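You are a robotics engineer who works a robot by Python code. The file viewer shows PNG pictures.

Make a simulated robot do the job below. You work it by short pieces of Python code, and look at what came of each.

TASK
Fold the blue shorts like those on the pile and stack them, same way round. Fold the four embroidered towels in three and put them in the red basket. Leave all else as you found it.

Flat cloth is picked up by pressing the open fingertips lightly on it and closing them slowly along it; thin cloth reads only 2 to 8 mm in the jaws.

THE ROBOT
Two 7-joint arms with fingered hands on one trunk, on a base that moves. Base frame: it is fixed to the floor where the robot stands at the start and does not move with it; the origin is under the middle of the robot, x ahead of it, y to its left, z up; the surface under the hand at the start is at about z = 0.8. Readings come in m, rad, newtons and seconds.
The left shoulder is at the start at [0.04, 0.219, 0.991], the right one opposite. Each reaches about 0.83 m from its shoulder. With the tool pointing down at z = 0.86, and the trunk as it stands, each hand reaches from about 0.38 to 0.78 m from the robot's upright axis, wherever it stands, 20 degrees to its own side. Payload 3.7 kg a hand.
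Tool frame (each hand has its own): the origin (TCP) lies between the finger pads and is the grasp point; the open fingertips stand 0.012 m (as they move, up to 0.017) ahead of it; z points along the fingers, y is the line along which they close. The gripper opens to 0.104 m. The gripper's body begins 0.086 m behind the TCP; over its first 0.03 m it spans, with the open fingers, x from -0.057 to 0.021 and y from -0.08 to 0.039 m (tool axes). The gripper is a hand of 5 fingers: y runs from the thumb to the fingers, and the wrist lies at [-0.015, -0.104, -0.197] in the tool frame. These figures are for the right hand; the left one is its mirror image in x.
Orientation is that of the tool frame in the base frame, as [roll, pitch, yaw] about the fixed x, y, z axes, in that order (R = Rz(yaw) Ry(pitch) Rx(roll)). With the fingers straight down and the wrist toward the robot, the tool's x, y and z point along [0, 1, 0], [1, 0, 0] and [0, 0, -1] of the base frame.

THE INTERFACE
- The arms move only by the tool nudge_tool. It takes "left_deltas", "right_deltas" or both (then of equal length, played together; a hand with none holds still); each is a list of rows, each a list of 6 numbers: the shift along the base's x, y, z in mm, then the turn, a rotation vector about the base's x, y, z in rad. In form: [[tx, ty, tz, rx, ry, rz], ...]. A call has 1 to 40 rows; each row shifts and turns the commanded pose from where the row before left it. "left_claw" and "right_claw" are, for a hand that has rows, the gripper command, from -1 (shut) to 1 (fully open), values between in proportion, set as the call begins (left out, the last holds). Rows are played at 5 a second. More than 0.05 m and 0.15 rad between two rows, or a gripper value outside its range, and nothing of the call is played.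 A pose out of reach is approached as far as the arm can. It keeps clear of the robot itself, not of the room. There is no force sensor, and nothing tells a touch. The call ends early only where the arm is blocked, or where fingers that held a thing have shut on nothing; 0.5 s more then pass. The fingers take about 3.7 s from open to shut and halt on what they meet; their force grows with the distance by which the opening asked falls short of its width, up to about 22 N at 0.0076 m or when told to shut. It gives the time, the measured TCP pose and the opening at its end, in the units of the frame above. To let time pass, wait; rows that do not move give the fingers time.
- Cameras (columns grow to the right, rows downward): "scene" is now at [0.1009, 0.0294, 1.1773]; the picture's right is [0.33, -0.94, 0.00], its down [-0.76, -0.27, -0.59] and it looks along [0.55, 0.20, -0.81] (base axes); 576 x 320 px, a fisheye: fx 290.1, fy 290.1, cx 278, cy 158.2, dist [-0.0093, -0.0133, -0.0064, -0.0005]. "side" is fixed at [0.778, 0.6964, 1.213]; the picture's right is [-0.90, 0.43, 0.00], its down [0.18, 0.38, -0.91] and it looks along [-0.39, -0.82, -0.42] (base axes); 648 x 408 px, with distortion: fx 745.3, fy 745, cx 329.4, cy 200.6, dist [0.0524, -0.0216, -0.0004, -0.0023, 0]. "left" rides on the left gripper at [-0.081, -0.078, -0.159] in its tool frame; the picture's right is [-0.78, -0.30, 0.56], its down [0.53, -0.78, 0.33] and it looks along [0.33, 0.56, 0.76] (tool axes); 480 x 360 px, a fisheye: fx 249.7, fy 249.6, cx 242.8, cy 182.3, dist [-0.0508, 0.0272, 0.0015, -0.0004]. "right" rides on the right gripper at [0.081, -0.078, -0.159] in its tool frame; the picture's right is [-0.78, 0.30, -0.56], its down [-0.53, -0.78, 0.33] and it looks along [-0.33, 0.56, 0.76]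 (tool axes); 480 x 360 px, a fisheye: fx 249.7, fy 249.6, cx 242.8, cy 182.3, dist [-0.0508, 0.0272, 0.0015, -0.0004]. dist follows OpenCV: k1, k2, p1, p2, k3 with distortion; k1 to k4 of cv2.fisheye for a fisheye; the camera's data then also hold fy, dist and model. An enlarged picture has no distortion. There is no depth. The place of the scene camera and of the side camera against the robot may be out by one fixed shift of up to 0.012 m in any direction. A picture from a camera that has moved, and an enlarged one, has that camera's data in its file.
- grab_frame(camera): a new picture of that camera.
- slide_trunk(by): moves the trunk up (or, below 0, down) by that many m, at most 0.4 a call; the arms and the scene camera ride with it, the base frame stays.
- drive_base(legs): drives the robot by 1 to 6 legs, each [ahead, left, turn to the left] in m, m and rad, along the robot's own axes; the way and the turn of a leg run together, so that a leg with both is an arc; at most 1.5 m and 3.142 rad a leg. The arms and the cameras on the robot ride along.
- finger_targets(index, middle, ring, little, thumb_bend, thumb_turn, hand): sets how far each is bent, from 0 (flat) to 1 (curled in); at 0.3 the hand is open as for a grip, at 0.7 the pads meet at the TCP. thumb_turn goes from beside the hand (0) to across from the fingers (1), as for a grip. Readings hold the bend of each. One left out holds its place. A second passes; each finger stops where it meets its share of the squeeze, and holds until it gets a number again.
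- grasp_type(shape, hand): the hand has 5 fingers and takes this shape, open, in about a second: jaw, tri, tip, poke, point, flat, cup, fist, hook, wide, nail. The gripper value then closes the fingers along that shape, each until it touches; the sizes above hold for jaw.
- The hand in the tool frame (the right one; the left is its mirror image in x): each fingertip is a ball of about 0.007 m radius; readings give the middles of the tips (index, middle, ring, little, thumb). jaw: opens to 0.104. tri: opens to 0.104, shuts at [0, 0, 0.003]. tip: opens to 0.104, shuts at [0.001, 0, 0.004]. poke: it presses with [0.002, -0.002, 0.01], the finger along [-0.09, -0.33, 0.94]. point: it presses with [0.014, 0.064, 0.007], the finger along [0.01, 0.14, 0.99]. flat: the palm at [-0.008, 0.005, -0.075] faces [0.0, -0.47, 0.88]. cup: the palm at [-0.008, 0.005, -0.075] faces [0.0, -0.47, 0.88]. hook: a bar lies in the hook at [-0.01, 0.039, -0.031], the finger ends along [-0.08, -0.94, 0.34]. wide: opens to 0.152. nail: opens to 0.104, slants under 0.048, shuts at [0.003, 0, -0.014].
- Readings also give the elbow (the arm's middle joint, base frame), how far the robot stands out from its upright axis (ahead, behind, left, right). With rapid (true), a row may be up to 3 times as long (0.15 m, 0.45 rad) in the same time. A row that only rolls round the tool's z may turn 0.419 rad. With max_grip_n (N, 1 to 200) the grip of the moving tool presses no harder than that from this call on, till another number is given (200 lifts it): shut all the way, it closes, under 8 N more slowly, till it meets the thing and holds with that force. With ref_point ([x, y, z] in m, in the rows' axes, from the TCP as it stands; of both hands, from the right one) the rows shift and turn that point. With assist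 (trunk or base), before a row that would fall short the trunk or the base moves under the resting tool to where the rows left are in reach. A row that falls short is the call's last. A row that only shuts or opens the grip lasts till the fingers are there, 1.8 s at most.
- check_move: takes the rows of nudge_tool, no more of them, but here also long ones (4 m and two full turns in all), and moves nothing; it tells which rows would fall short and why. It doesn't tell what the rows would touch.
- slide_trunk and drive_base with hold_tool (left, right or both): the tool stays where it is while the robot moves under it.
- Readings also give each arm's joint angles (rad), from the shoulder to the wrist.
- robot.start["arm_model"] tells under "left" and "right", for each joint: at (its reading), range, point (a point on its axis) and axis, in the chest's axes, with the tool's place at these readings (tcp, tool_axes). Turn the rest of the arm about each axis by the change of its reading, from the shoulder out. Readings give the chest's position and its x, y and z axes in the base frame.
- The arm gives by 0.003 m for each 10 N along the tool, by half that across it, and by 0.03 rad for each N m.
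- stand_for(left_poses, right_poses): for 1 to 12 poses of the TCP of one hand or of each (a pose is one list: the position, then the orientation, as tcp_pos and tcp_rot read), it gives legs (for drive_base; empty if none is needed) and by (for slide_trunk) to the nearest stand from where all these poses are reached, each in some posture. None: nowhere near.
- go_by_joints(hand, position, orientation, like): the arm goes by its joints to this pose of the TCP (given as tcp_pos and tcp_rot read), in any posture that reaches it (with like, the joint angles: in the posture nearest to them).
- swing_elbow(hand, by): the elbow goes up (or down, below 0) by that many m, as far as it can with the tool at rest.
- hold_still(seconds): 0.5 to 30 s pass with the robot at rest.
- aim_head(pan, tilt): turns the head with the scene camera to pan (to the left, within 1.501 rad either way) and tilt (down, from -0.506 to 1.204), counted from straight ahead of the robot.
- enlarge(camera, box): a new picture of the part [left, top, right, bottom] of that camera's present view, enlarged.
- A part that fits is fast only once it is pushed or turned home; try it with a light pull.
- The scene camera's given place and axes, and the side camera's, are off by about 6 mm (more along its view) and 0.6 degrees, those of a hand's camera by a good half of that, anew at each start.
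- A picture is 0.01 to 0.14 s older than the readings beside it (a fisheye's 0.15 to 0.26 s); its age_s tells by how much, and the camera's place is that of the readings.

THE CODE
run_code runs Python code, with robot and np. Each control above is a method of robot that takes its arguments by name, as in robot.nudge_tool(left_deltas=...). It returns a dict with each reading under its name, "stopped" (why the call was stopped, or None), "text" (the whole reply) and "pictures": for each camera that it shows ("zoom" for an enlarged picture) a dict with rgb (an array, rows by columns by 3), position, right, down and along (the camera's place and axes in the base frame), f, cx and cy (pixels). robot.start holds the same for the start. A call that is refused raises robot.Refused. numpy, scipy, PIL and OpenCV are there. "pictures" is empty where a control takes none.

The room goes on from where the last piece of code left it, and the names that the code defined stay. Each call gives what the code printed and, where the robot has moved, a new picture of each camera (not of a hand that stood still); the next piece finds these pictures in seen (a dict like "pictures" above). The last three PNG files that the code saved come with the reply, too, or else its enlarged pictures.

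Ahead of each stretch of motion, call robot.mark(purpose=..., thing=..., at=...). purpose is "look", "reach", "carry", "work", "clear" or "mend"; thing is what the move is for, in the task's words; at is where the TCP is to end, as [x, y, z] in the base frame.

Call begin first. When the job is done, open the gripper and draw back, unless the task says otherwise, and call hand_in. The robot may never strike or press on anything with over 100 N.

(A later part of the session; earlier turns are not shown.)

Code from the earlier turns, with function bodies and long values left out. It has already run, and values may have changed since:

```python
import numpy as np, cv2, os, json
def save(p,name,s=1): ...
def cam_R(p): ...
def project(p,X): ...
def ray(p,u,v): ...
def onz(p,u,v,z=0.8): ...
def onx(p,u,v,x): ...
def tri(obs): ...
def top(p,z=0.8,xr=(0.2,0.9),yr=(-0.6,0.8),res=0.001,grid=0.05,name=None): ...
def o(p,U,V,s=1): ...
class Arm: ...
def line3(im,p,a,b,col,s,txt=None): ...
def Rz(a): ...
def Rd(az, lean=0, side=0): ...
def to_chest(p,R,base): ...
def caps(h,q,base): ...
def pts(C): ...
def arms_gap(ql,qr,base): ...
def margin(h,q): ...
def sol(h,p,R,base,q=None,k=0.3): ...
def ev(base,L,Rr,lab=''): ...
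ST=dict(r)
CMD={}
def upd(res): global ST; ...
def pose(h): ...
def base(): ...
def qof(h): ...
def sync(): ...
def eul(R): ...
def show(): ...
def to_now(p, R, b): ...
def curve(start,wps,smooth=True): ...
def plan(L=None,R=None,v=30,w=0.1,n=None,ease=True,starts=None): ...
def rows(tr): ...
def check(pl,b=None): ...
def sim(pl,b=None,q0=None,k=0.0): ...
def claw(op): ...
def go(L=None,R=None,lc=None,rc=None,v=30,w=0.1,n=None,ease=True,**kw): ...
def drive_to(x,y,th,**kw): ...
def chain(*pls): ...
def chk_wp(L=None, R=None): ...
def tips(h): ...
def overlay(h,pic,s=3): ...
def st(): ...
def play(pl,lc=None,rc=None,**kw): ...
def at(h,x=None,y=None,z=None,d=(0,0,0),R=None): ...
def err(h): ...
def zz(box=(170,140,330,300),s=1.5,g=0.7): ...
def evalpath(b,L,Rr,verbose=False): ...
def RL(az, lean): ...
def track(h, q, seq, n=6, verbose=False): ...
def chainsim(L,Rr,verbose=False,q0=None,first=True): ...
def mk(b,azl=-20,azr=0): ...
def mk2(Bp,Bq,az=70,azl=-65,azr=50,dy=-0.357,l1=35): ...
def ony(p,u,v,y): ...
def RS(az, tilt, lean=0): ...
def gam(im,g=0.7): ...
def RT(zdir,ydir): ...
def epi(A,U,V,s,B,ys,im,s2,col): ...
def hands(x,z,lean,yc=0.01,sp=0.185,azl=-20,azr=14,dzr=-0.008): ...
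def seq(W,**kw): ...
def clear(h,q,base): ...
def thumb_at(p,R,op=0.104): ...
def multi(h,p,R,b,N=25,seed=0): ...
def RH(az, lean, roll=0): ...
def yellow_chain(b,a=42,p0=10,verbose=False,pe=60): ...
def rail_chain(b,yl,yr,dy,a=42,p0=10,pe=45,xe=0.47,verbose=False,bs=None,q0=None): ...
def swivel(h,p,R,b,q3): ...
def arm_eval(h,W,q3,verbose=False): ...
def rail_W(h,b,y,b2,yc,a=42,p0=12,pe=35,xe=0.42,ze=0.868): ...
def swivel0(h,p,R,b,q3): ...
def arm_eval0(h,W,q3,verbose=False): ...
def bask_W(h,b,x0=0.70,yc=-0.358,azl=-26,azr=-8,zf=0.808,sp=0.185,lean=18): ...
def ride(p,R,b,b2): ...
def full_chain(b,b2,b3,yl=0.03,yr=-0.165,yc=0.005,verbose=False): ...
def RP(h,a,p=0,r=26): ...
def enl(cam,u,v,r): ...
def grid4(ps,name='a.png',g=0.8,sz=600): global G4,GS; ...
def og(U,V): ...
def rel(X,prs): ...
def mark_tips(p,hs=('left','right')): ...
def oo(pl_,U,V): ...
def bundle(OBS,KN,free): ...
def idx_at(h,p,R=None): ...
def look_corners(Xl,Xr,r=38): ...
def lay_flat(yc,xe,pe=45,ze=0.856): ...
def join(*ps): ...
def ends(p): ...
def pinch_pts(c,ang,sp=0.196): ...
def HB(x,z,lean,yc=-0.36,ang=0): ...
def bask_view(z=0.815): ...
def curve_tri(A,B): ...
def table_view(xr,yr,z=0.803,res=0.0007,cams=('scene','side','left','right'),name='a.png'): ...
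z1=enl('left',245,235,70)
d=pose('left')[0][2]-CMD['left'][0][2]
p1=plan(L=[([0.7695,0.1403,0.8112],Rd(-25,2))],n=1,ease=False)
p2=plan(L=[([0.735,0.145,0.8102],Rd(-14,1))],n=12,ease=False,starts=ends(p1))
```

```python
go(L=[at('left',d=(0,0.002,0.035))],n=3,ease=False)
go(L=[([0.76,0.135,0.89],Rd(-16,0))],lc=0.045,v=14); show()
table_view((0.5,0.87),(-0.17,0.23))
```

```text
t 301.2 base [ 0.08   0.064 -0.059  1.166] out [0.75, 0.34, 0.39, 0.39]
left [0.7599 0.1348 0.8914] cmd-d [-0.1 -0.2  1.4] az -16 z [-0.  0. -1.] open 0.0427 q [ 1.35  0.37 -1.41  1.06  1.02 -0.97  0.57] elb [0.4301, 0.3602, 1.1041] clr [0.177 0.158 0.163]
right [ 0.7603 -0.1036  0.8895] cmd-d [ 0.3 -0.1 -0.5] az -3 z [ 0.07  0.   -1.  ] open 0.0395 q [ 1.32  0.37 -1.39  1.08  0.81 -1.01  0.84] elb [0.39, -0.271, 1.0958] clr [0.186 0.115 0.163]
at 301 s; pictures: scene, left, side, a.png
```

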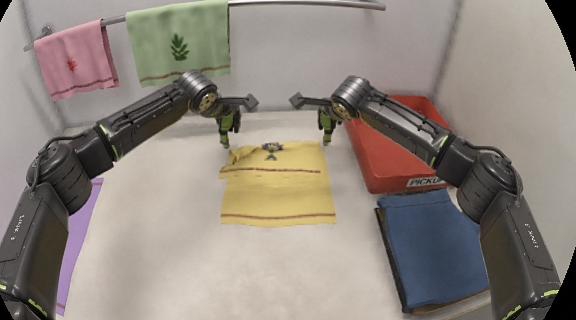

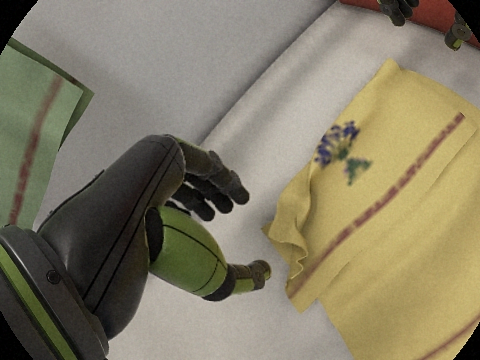

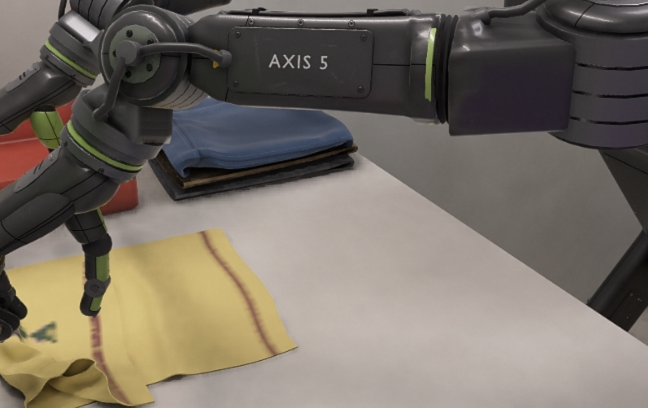

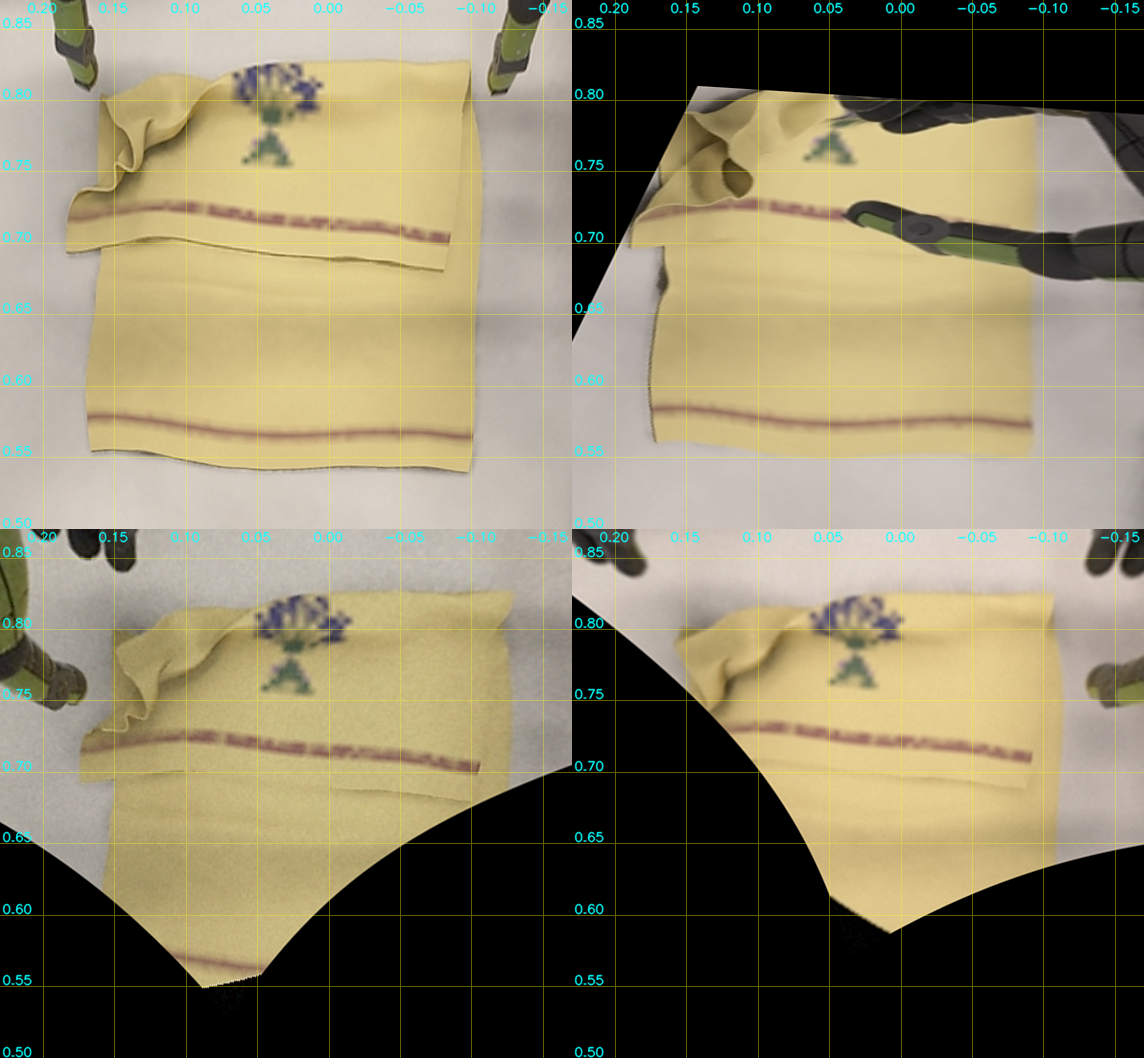

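```python
drive_to(0.135,0.055,-0.07)
Lw=[([0.715,0.098,0.86],Rd(-5,-6)),([0.705,0.098,0.8235],Rd(-5,-8)),([0.76,0.108,0.8225],Rd(-5,-8)),([0.825,0.122,0.8225],Rd(-8,-8)),([0.83,0.122,0.85],Rd(-12,-7))]
Rw=[at('right',d=(-0.001*i,0.002*i,-0.006*i),R=Rd(-3,3-2*i)) for i in range(1,6)]
pl=plan(L=Lw,R=Rw,v=18); sim(pl); print(check(pl)); play(pl); show()
table_view((0.5,0.87),(-0.17,0.23))
```

```text
sim left maxerr 0.000 minclr(wall,tab,chest) [0.099 0.092 0.135] margin 0.60 qend [ 1.32  0.23 -1.4   0.75  1.1  -0.99  0.46]
 sim right maxerr 0.000 minclr(wall,tab,chest) [0.12  0.088 0.139] margin 0.61 qend [ 1.32  0.21 -1.37  0.77  1.   -1.05  0.61]
 gap 0.029
every row is in reach
t 307.3 base [ 0.14   0.055 -0.075  1.167] out [0.76, 0.34, 0.34, 0.34]
left [0.8304 0.1224 0.8503] cmd-d [0.4 0.4 0.3] az -12 z [-0.12  0.03 -0.99] open 0.0437 q [ 1.32  0.22 -1.38  0.75  1.08 -1.    0.45] elb [0.499, 0.3, 1.0919] clr [0.099 0.108 0.139]
right [ 0.8126 -0.1111  0.8601] cmd-d [-0.3  0.1  1.1] az -3 z [-0.12  0.01 -0.99] open 0.0395 q [ 1.32  0.23 -1.35  0.8   0.99 -1.06  0.62] elb [0.4591, -0.2411, 1.0931] clr [0.121 0.091 0.142]
at 307 s; pictures: scene, right, left, side, a.png
```

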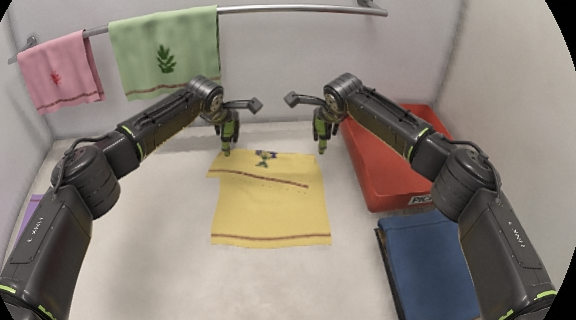

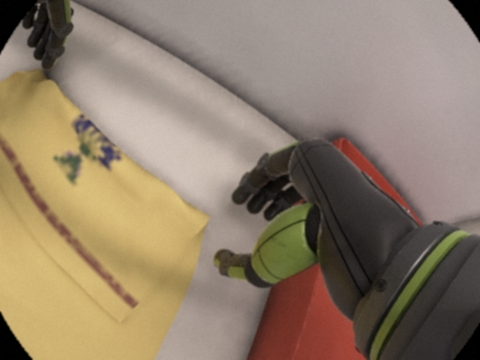

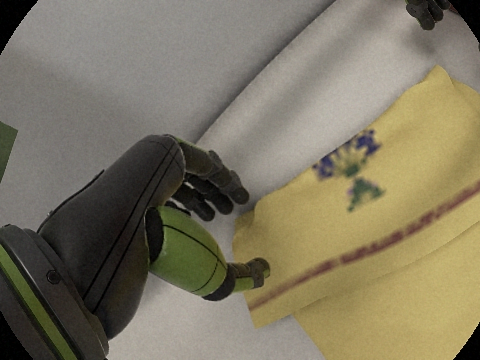

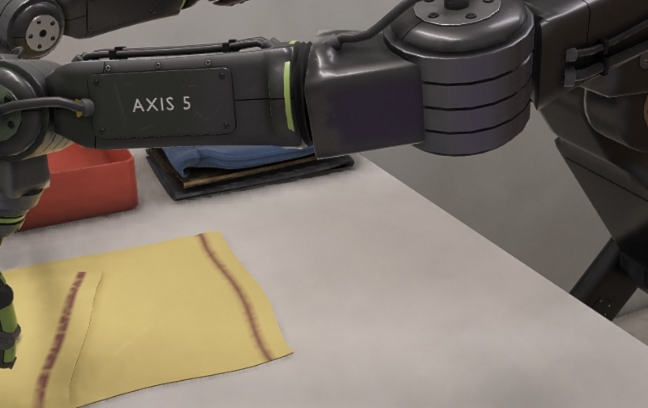

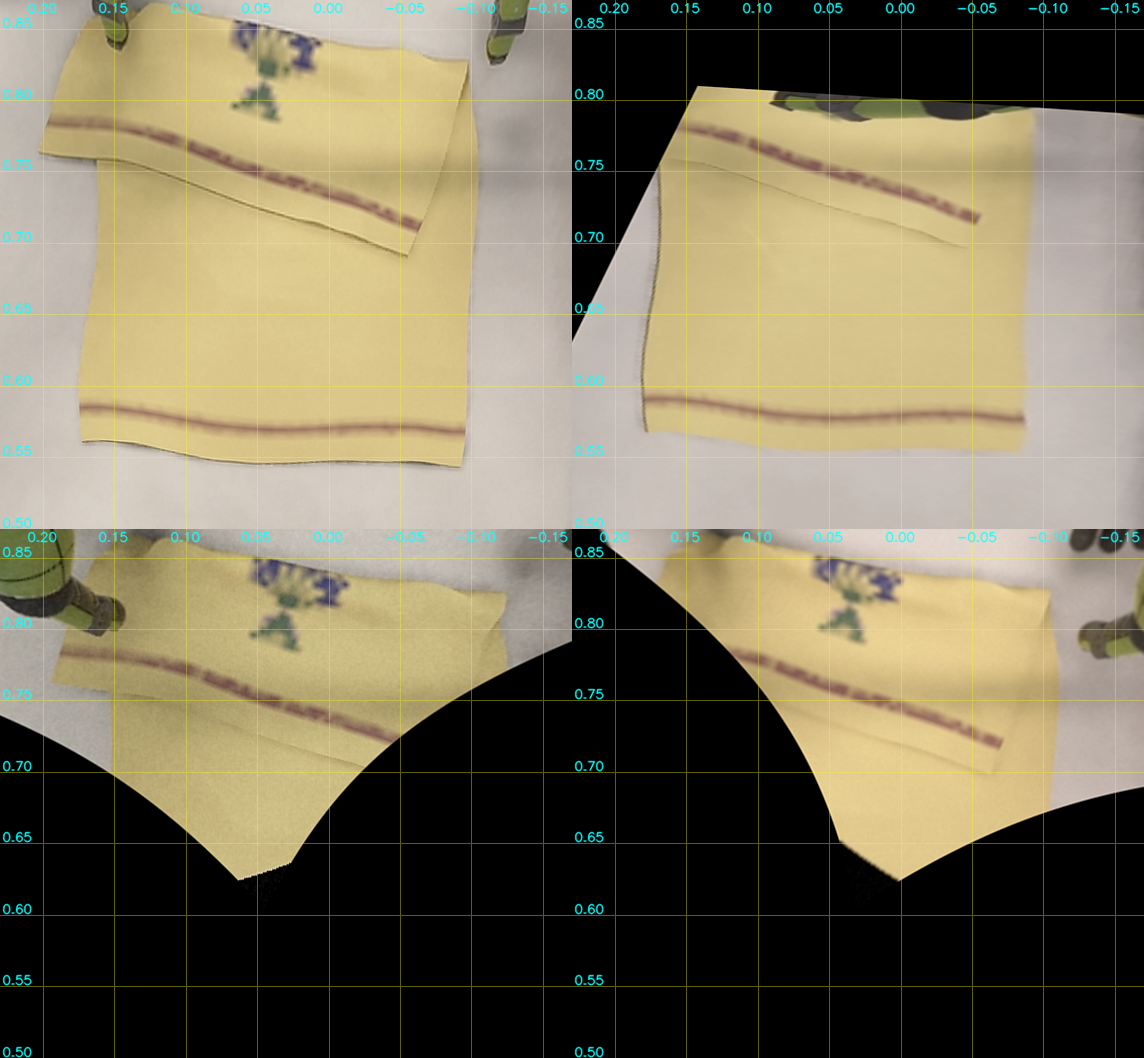

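```python
Lw=[([0.808,0.166,0.84],Rd(-12,6)),([0.806,0.169,0.8148],Rd(-12,6))]
p1=plan(L=Lw,v=16)
p2=plan(L=[([0.75,0.150,0.8148],Rd(-12,6))],n=6,starts=ends(p1))
p3=plan(L=[([0.75,0.150,0.835],Rd(-12,6)),([0.80,0.125,0.862],Rd(-18,-7))],v=18,starts=ends(p2))
pl=join(p1,p2,p3); sim(pl); play(pl); show()
table_view((0.5,0.87),(-0.17,0.23))
```

```text
sim left maxerr 0.000 minclr(wall,tab,chest) [0.099 0.075 0.139] margin 0.62 qend [ 1.32  0.36 -1.42  1.01  1.11 -1.02  0.47]
t 311.9 base [ 0.14   0.055 -0.075  1.167] out [0.75, 0.34, 0.39, 0.34]
left [0.8    0.1251 0.8615] cmd-d [ 0.   0.1 -0.5] az -18 z [-0.11  0.04 -0.99] open 0.0441 q [ 1.32  0.36 -1.4   1.02  1.09 -1.03  0.48] elb [0.492, 0.3421, 1.0948] clr [0.128 0.116 0.159]
right [ 0.8124 -0.1111  0.8596] cmd-d [-0.5  0.1  0.6] az -3 z [-0.12  0.01 -0.99] open 0.0395 q [ 1.32  0.23 -1.35  0.8   0.99 -1.06  0.62] elb [0.4591, -0.2411, 1.0931] clr [0.121 0.09  0.142]
at 312 s; pictures: scene, left, side, a.png
```

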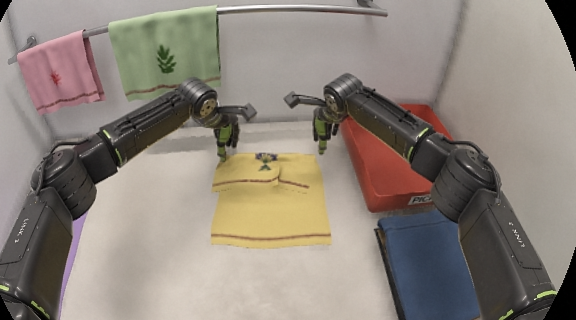

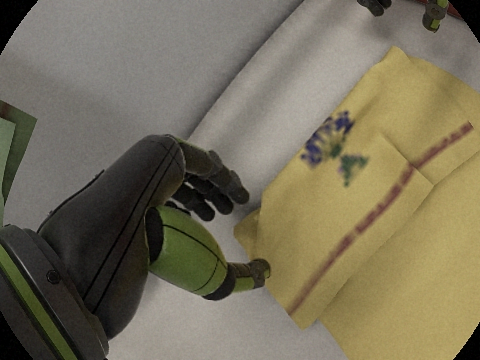

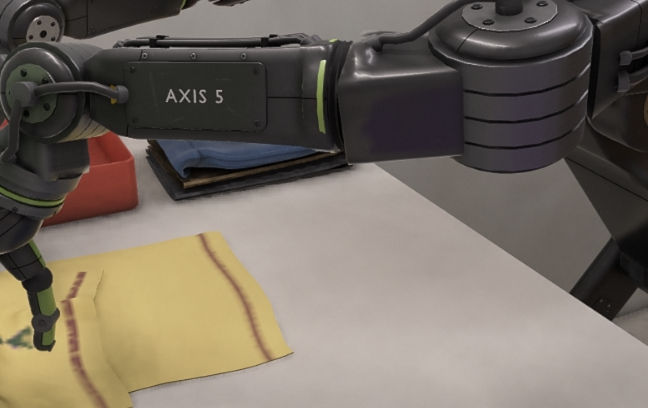

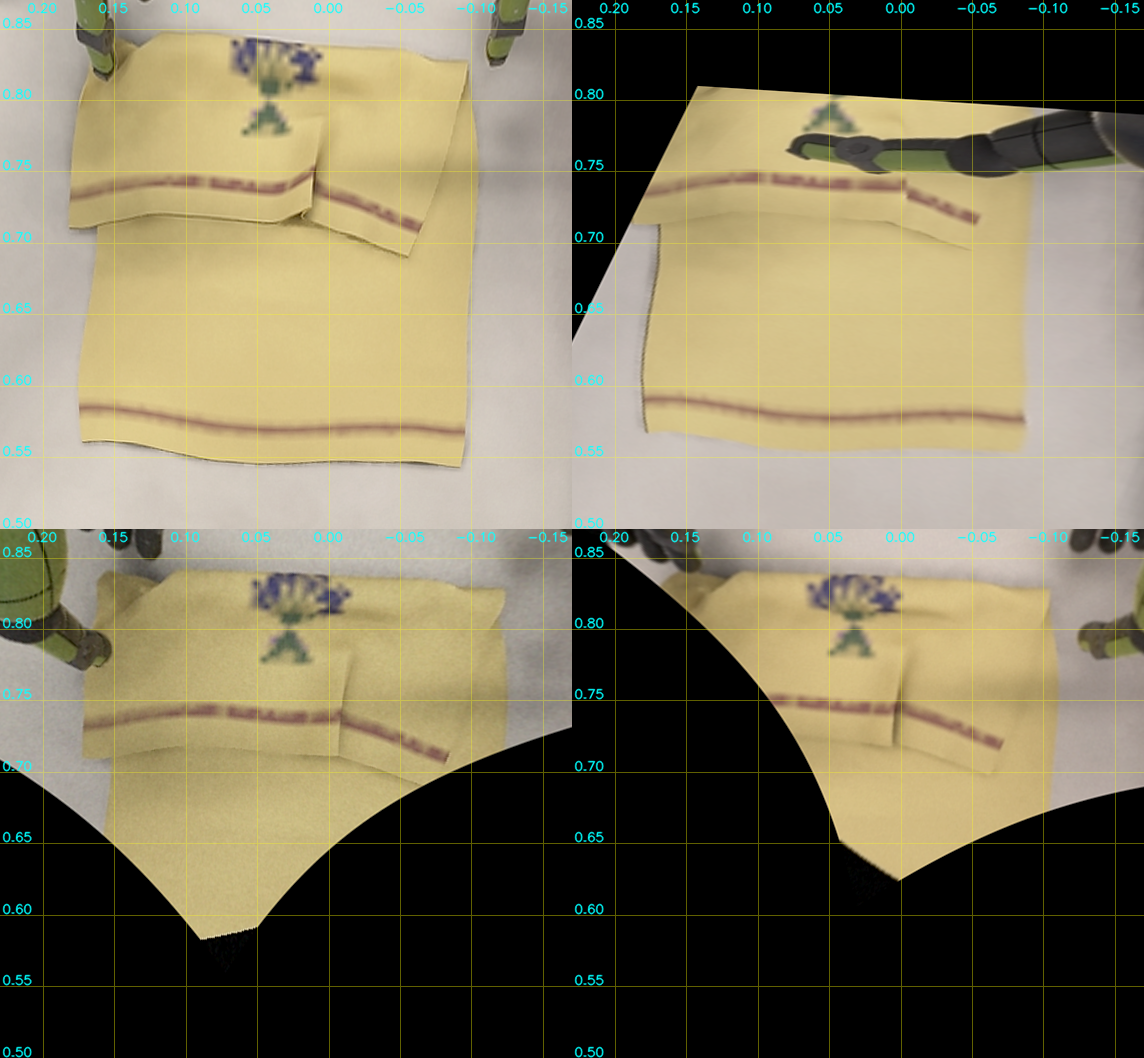

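```python
robot.mark(purpose='reach',thing='yellow towel',at=[0.827,0.128,0.812])
AZL,AZR=-18,-4
pl=plan(L=[([0.824,0.128,0.835],RL(AZL,-3.5)),([0.826,0.128,0.8122],RL(AZL,-3.5))],R=[([0.82,-0.072,0.835],RL(AZR,-3.5)),([0.82,-0.07,0.8102],RL(AZR,-3.5))],v=14); sim(pl)
play(pl,lc=0.039,rc=0.035); show(); zz()
```

```text
sim left maxerr 0.000 minclr(wall,tab,chest) [0.106 0.079 0.144] margin 0.68 qend [ 1.23  0.28 -1.39  0.8   1.1  -0.84  0.36]
 sim right maxerr 0.000 minclr(wall,tab,chest) [0.117 0.078 0.114] margin 0.47 qend [ 1.25  0.07 -1.4   0.62  0.89 -0.92  0.7 ]
 gap 0.009
t 313.9 base [ 0.138  0.055 -0.075  1.166] out [0.75, 0.34, 0.36, 0.3]
left [0.8269 0.1278 0.8139] cmd-d [ 0.9 -0.2  1.7] az -18 z [-0.06 -0.   -1.  ] open 0.0364 q [ 1.24  0.28 -1.37  0.79  1.09 -0.85  0.35] elb [0.49, 0.317, 1.0689] clr [0.105 0.084 0.143]
right [ 0.8202 -0.0694  0.8131] cmd-d [0.2 0.6 2.9] az -4 z [-0.06 -0.   -1.  ] open 0.0343 q [ 1.25  0.09 -1.38  0.65  0.87 -0.93  0.71] elb [0.4601, -0.1961, 1.07] clr [0.118 0.084 0.117]
at 314 s; pictures: scene, right, left, side, a.png
```

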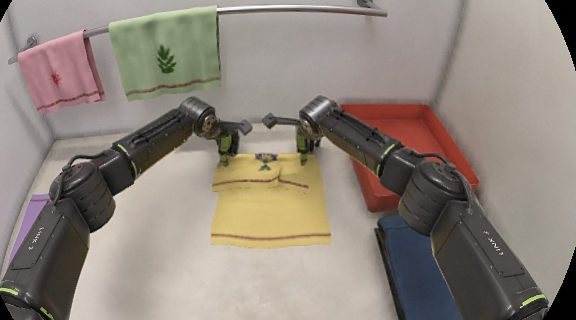

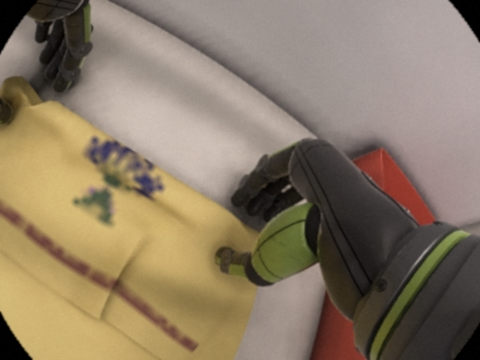

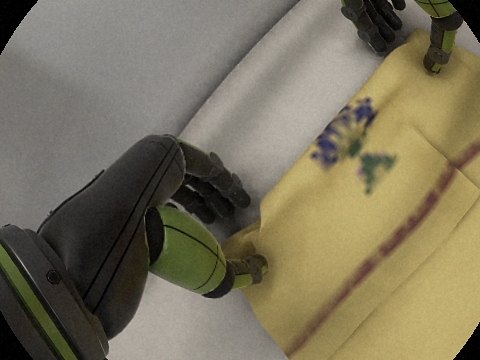

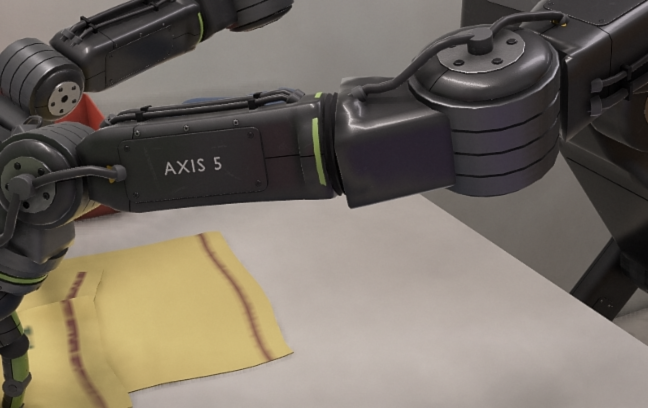

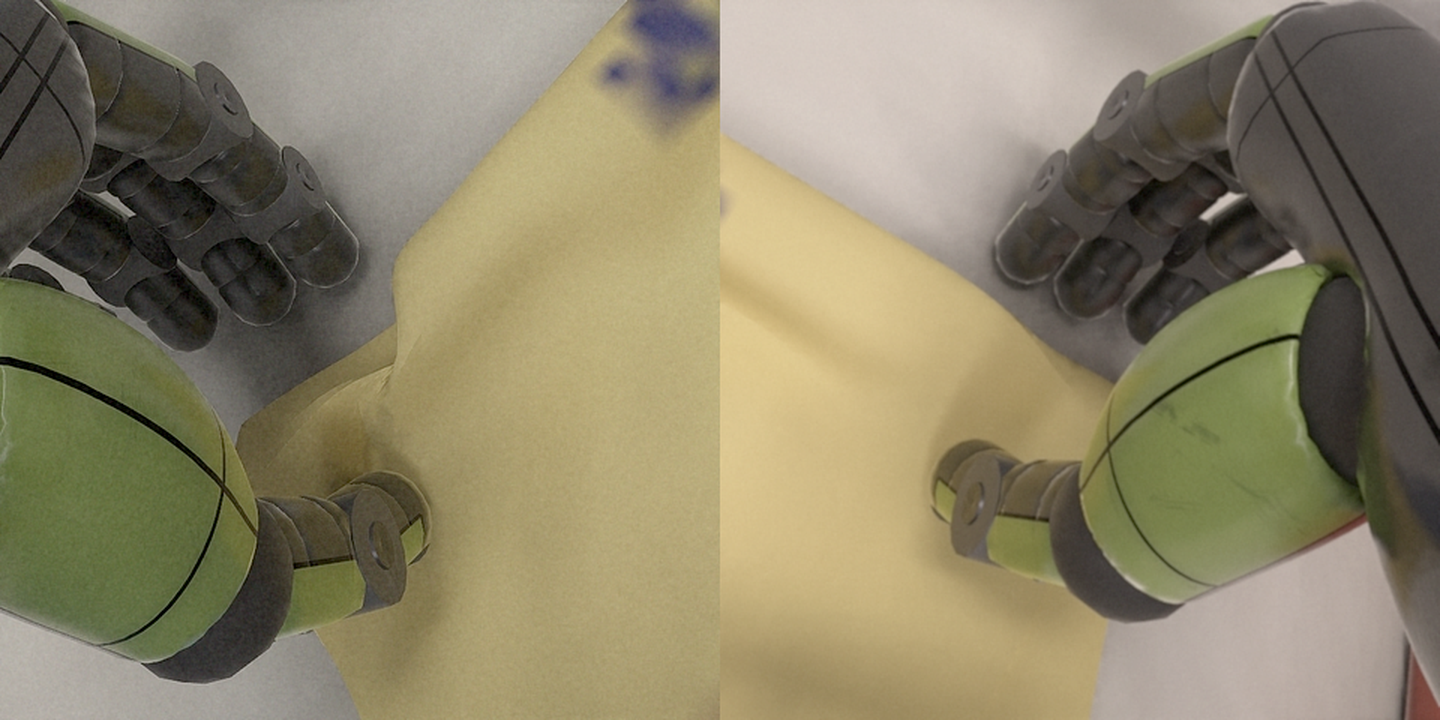

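```python
go(L=[at('left',d=(-0.015,0.003,0.0),R=RL(AZL,-12))],R=[at('right',d=(-0.014,0.001,0.0008),R=RL(AZR,-12))],lc=0,rc=0,n=8,ease=False); show(); zz()
```

```text
t 316.0 base [ 0.139  0.056 -0.075  1.166] out [0.74, 0.34, 0.34, 0.28]
left [0.8117 0.1309 0.8136] cmd-d [ 0.7 -0.1  1.4] az -19 z [-0.2  -0.   -0.98] open 0.0 q [ 1.25  0.22 -1.33  0.67  1.21 -0.98  0.22] elb [0.4941, 0.3009, 1.074] clr [0.111 0.087 0.137]
right [ 0.8067 -0.0669  0.8129] cmd-d [0.7 2.1 1.9] az -4 z [-0.2   0.   -0.98] open 0.0 q [ 1.28 -0.02 -1.32  0.44  0.99 -1.02  0.52] elb [0.465, -0.164, 1.0819] clr [0.121 0.088 0.105]
at 316 s; pictures: scene, right, left, side, a.png
```

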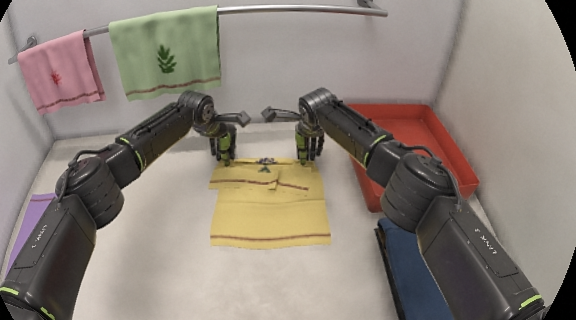

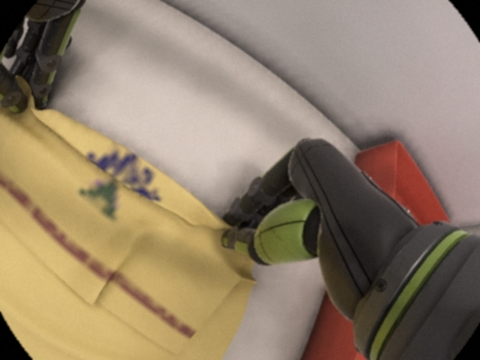

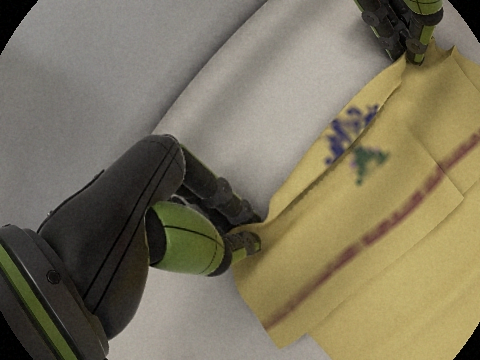

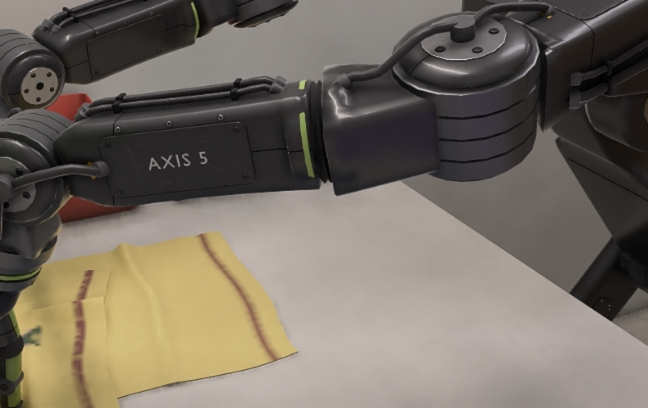

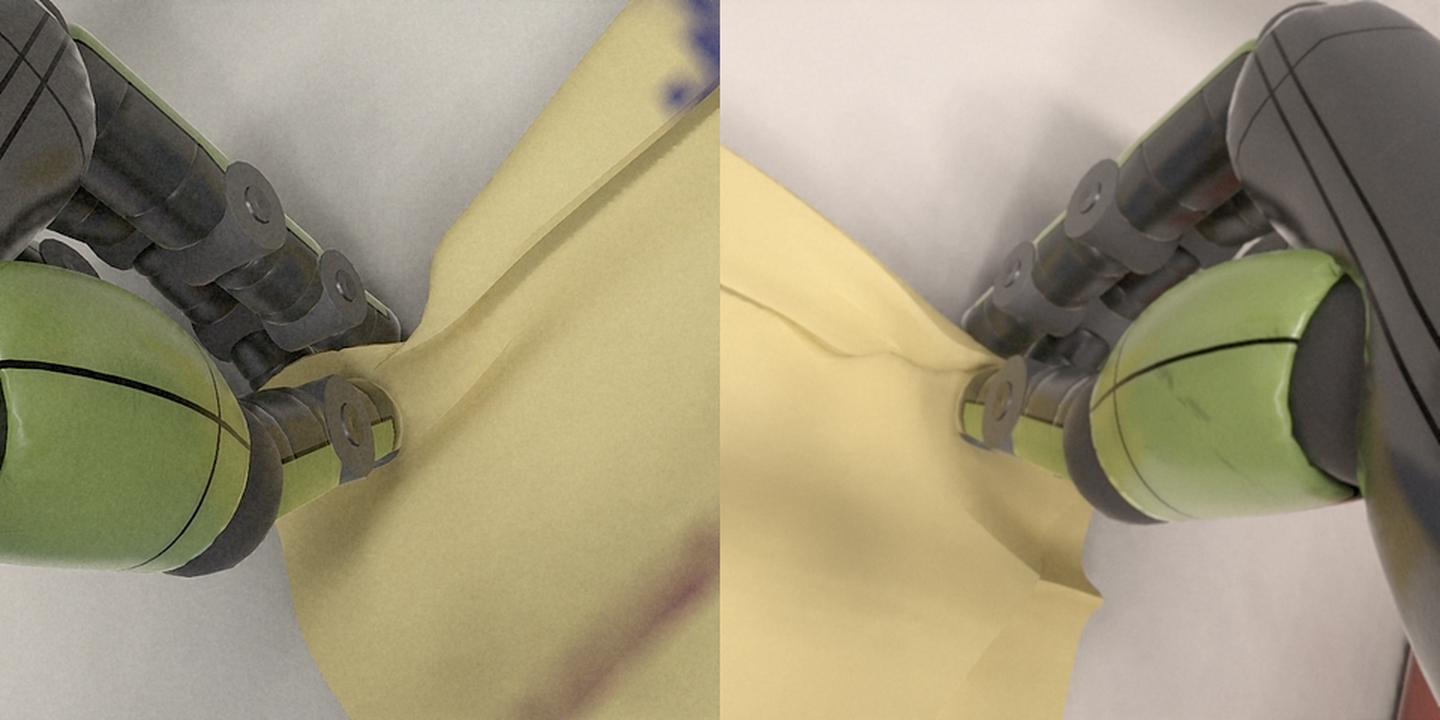

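```python
robot.mark(purpose='carry',thing='yellow towel',at=[0.72,-0.26,0.82])
go(L=[at('left',d=(-0.03,-0.002,0.05),R=RL(AZL,-4))],R=[at('right',d=(-0.03,0.002,0.05),R=RL(AZR,-4))],n=5); show(); zz()
```

```text
t 317.6 base [ 0.139  0.056 -0.075  1.167] out [0.7, 0.34, 0.42, 0.36]
left [0.7808 0.1299 0.8621] cmd-d [-0.2  0.9 -0.1] az -18 z [-0.07 -0.   -1.  ] open 0.0 q [ 1.29  0.47 -1.41  1.22  1.03 -1.    0.6 ] elb [0.4809, 0.3749, 1.0899] clr [0.15  0.134 0.175]
right [ 0.7756 -0.0667  0.8615] cmd-d [-0.4  0.3  0.5] az -4 z [-0.07  0.   -1.  ] open 0.0 q [ 1.3   0.28 -1.41  1.12  0.84 -1.15  0.92] elb [0.452, -0.2581, 1.0862] clr [0.162 0.122 0.149]
at 318 s; pictures: scene, right, left, side, a.png
```

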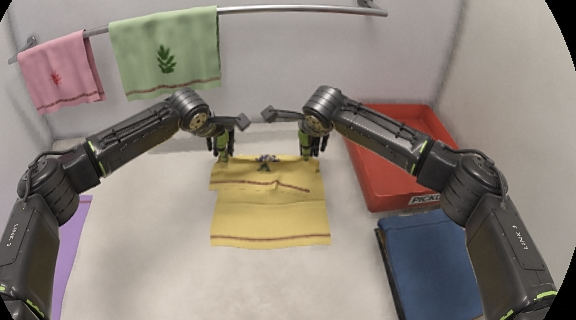

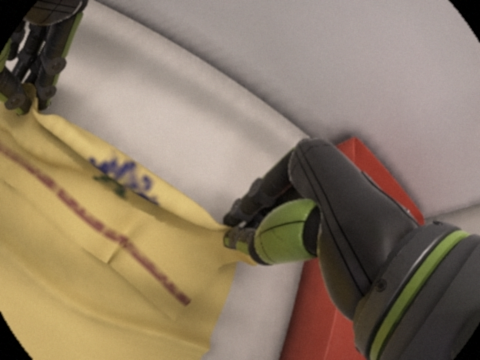

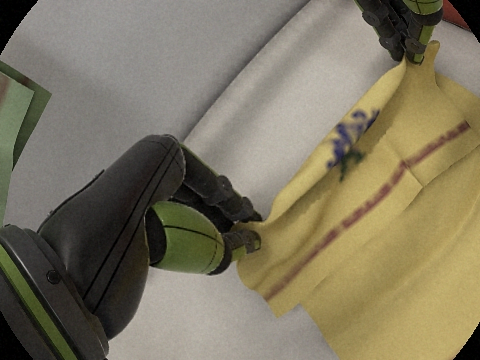

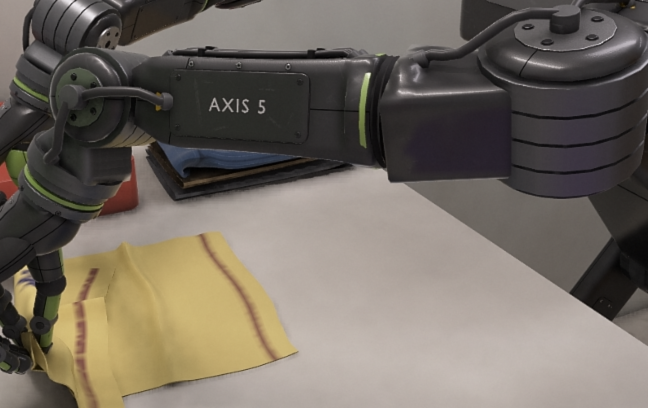

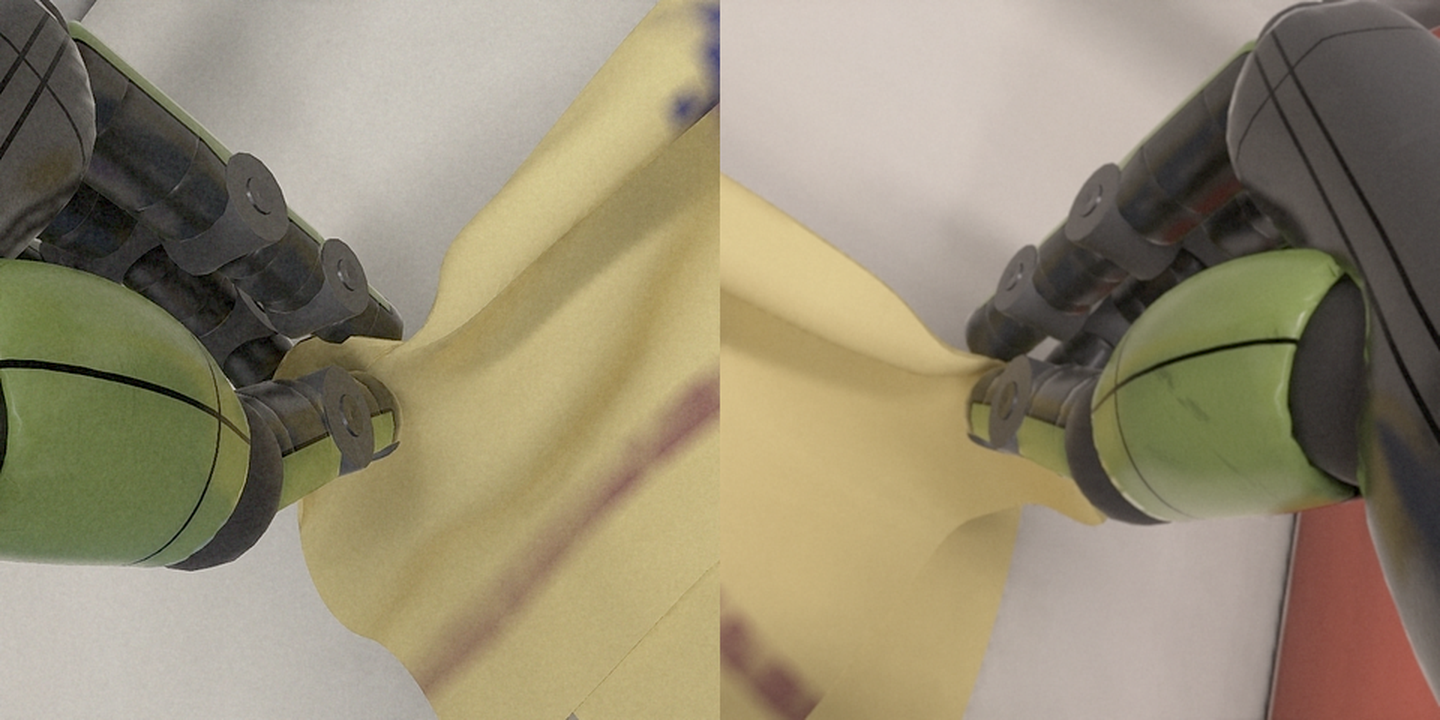

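```python
SP=0.195
b3=(0.14,0.005,-0.32,base()[3])
cl,cr=[ride(*x,b3,base())[:2] for x in HB(0.665,1.175,22,-0.362)]; print(np.round(cl[0],3),np.round(cr[0],3))
m=HB(0.68,0.975,6,0.03); m2=HB(0.635,1.10,14,0.0,2)
pl=plan(L=[m[0],m2[0],cl],R=[m[1],m2[1],cr],v=26); sim(pl); print(check(pl)); play(pl)
drive_to(*b3[:3]); show()
```

```text
[ 0.714 -0.079  1.175] [ 0.761 -0.268  1.175]
 sim left maxerr 0.000 minclr(wall,tab,chest) [0.15  0.123 0.098] margin 0.29 qend [ 1.83 -0.06 -1.38  1.27  0.76 -1.62  1.19]
 sim right maxerr 0.000 minclr(wall,tab,chest) [0.084 0.08  0.143] margin 0.40 qend [ 1.57  0.88 -1.06  1.44  1.23 -1.08  0.3 ]
 gap 0.004
every row is in reach
t 325.6 base [ 0.143  0.004 -0.321  1.166] out [0.68, 0.34, 0.27, 0.53]
left [ 0.6689 -0.2652  1.1743] cmd-d [0. 0. 0.] az -20 z [ 0.37  0.   -0.93] open 0.0 q [ 1.86 -0.06 -1.42  1.28  0.8  -1.6   1.21] elb [0.5229, 0.0719, 1.2589] clr [0.22  0.168 0.097]
right [ 0.6682 -0.4607  1.1742] cmd-d [0. 0. 0.] az -5 z [ 0.38 -0.   -0.93] open 0.0 q [ 1.59  0.89 -1.08  1.45  1.24 -1.07  0.32] elb [0.238, -0.5038, 1.18] clr [-0.003  0.25   0.24 ]
at 326 s; pictures: scene, right, left, side
```

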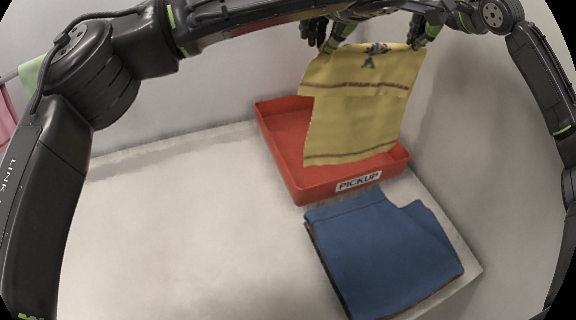

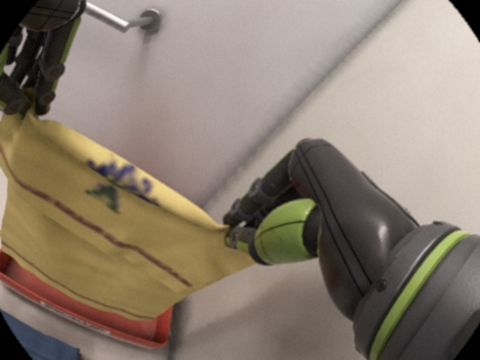

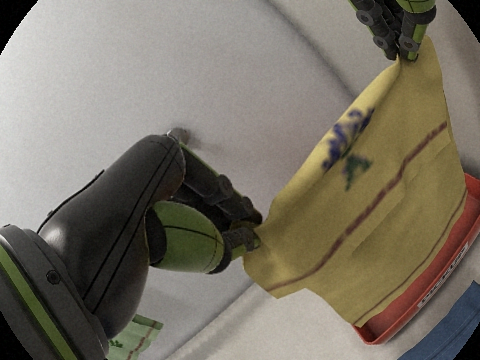

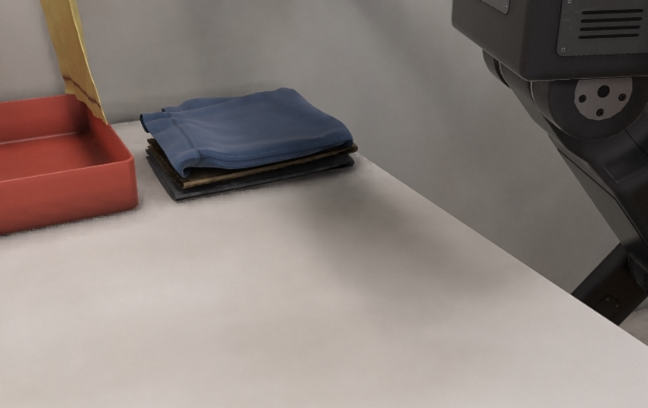

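```python
print(ST['text'][:300]); print(ST['stopped'])
robot.hold_still(seconds=0.5)
grid4([enl('left',350,240,115),enl('right',110,230,115),enl('scene',360,105,75),enl('side',90,70,70)],g=0.7)
```

```text
time_s: 325.6
left_tcp_pos: [0.6689, -0.2652, 1.1743]
left_tcp_rot: [2.776, -0.121, 1.271]
left_opening: 0.0
left_shape: jaw
left_bend: [0.66, 0.71, 0.72, 0.72, 0.7, 1.0]
left_fingertips: [[-0.0078, 0.0065, 0.0052], [0.012, 0.0017, 0.0042], [0.0281, 0.0003, 0.0001], [0.0422, 0.0007, -0.012], [-0.001
None
at 329 s; pictures: scene, side, a.png
```

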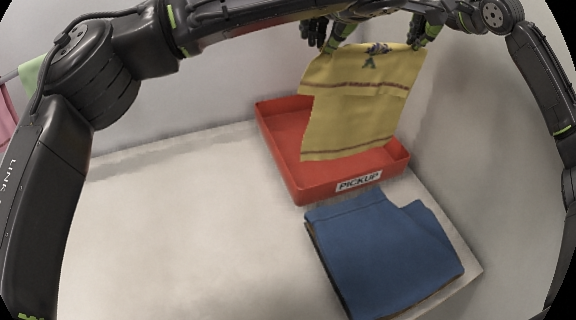

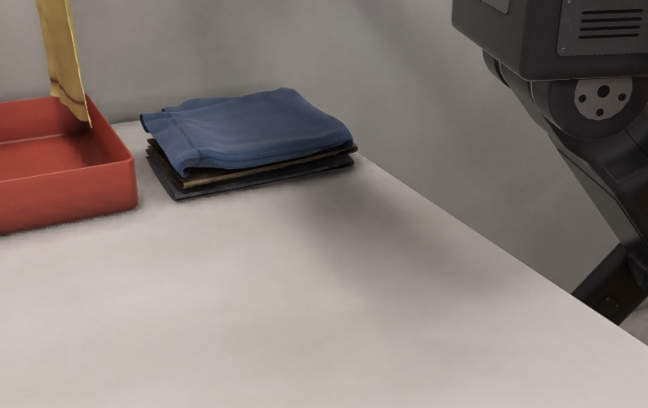

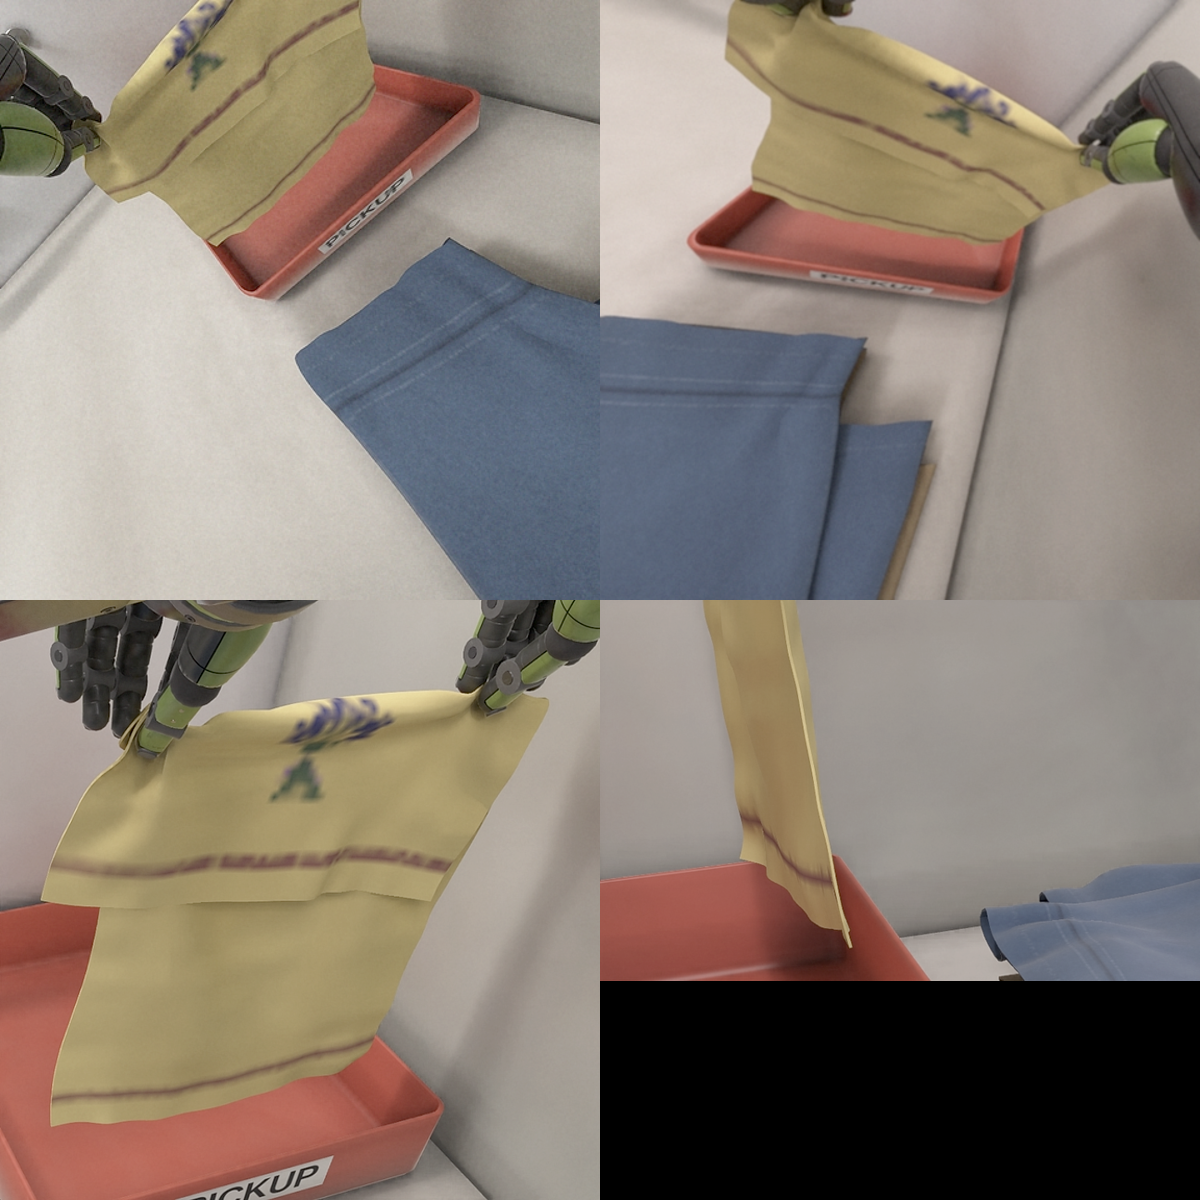

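```python
for n,uvs in [('B left',[(218,246),(752,190),(51,1125),(850,947)]),('B right',[(366,1063),(372,105),(1000,242),(742,858)]),('A left',[(118,203),(724,58),(42,900)]),('A right',[(438,900),(360,25),(1028,220)]),('F right',[(547,700),(1112,183)])]:
    X,e=tri([og(*uv) for uv in uvs]); print(n,np.round(X,3),e,'below',round(1.174-X[2],3))
print('A mid',np.round(onx(*og(270,900),0.665),3))
```

```text
B left [ 0.664 -0.224  0.905] [0.0089, 0.0051, 0.0038, 0.0005] below 0.269
B right [ 0.681 -0.492  0.875] [0.0014, 0.0147, 0.0111, 0.0032] below 0.299
A left [ 0.681 -0.212  1.076] [0.0052, 0.0043, 0.0011] below 0.098
A right [ 0.655 -0.473  1.043] [0.0015, 0.006, 0.0056] below 0.131
F right [ 0.649 -0.486  1.166] [0.0007, 0.0007] below 0.008
A mid [ 0.665 -0.353  1.059]
at 329 s; pictures: none, as the robot has not moved
```

```python
def HB2(x,z,lean,yc=-0.364,dz=0.0,dx=0.0):
    l,r=HB(x,z,lean,yc); l[0][2]-=dz/2; r[0][2]+=dz/2; l[0][0]+=dx/2; r[0][0]-=dx/2; return l,r
robot.mark(purpose='work',thing='yellow towel',at=[0.728,-0.266,0.821])
Wb=[HB2(0.675,1.125,22,dz=0.014),HB2(0.696,1.085,22,dz=0.018),HB2(0.75,1.046,24,dz=0.018),HB2(0.843,0.95,32,dz=0.018)]
pl=plan(L=[w[0] for w in Wb],R=[w[1] for w in Wb],v=20); sim(pl); print(check(pl))
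```

```text
sim left maxerr 0.000 minclr(wall,tab,chest) [0.134 0.107 0.09 ] margin 0.21 qend [ 1.42 -0.19 -1.74  0.59  0.36 -0.88  1.34]
 sim right maxerr 0.000 minclr(wall,tab,chest) [-0.005  0.121  0.155] margin 0.44 qend [ 1.29  0.31 -1.02  0.47  1.51 -0.37 -0.47]
 gap 0.008
every row is in reach
at 329 s; pictures: scene, side
```

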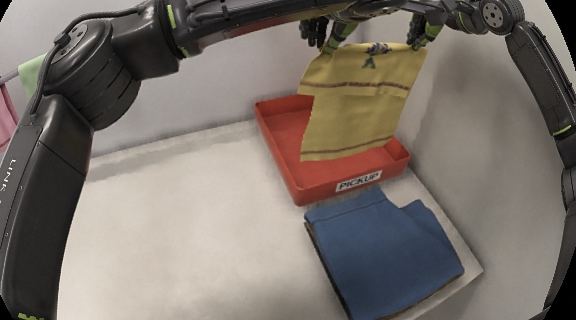

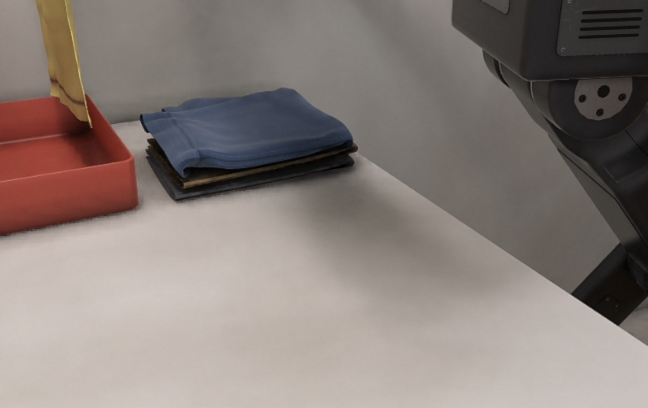

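```python
upd(robot.swing_elbow(hand='right',by=-0.07)); show(); sim(pl)
play(pl); show()
grid4([enl('side',100,150,100),enl('scene',335,150,70),enl('left',340,230,130),enl('right',130,230,130)],g=0.7)
```

```text
t 330.6 base [ 0.144  0.004 -0.321  1.167] out [0.68, 0.34, 0.27, 0.49]
left [ 0.6694 -0.2647  1.174 ] cmd-d [ 0.5  0.5 -0.3] az -20 z [ 0.37  0.   -0.93] open 0.0 q [ 1.86 -0.06 -1.42  1.28  0.8  -1.6   1.21] elb [0.5231, 0.0712, 1.2592] clr [0.221 0.167 0.097]
right [ 0.669  -0.4595  1.1742] cmd-d [0.8 1.2 0. ] az -4 z [ 0.38  0.   -0.93] open 0.0 q [ 1.29  0.68 -0.51  1.45  0.95 -1.36  0.16] elb [0.2851, -0.4729, 1.114] clr [0.019 0.179 0.214]
 sim left maxerr 0.000 minclr(wall,tab,chest) [0.134 0.107 0.09 ] margin 0.21 qend [ 1.41 -0.19 -1.74  0.59  0.36 -0.88  1.34]
 sim right maxerr 0.000 minclr(wall,tab,chest) [0.016 0.121 0.144] margin 0.45 qend [ 1.21  0.24 -0.53  0.48  1.11 -0.48 -0.53]
 gap 0.008
t 335.6 base [ 0.145  0.004 -0.321  1.167] out [0.84, 0.34, 0.28, 0.36]
left [ 0.8426 -0.2662  0.9412] cmd-d [-0.4  0.3  0.2] az -21 z [ 0.53  0.   -0.85] open 0.0 q [ 1.4  -0.18 -1.65  0.61  0.29 -0.91  1.31] elb [0.512, 0.035, 1.1119] clr [0.135 0.111 0.09 ]
right [ 0.8429 -0.4615  0.96  ] cmd-d [-0.1  0.   1. ] az -5 z [ 0.53 -0.   -0.85] open 0.0 q [ 1.19  0.25 -0.53  0.54  1.06 -0.49 -0.47] elb [0.3671, -0.3721, 1.069] clr [0.021 0.125 0.145]
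at 336 s; pictures: scene, right, left, side, a.png
```

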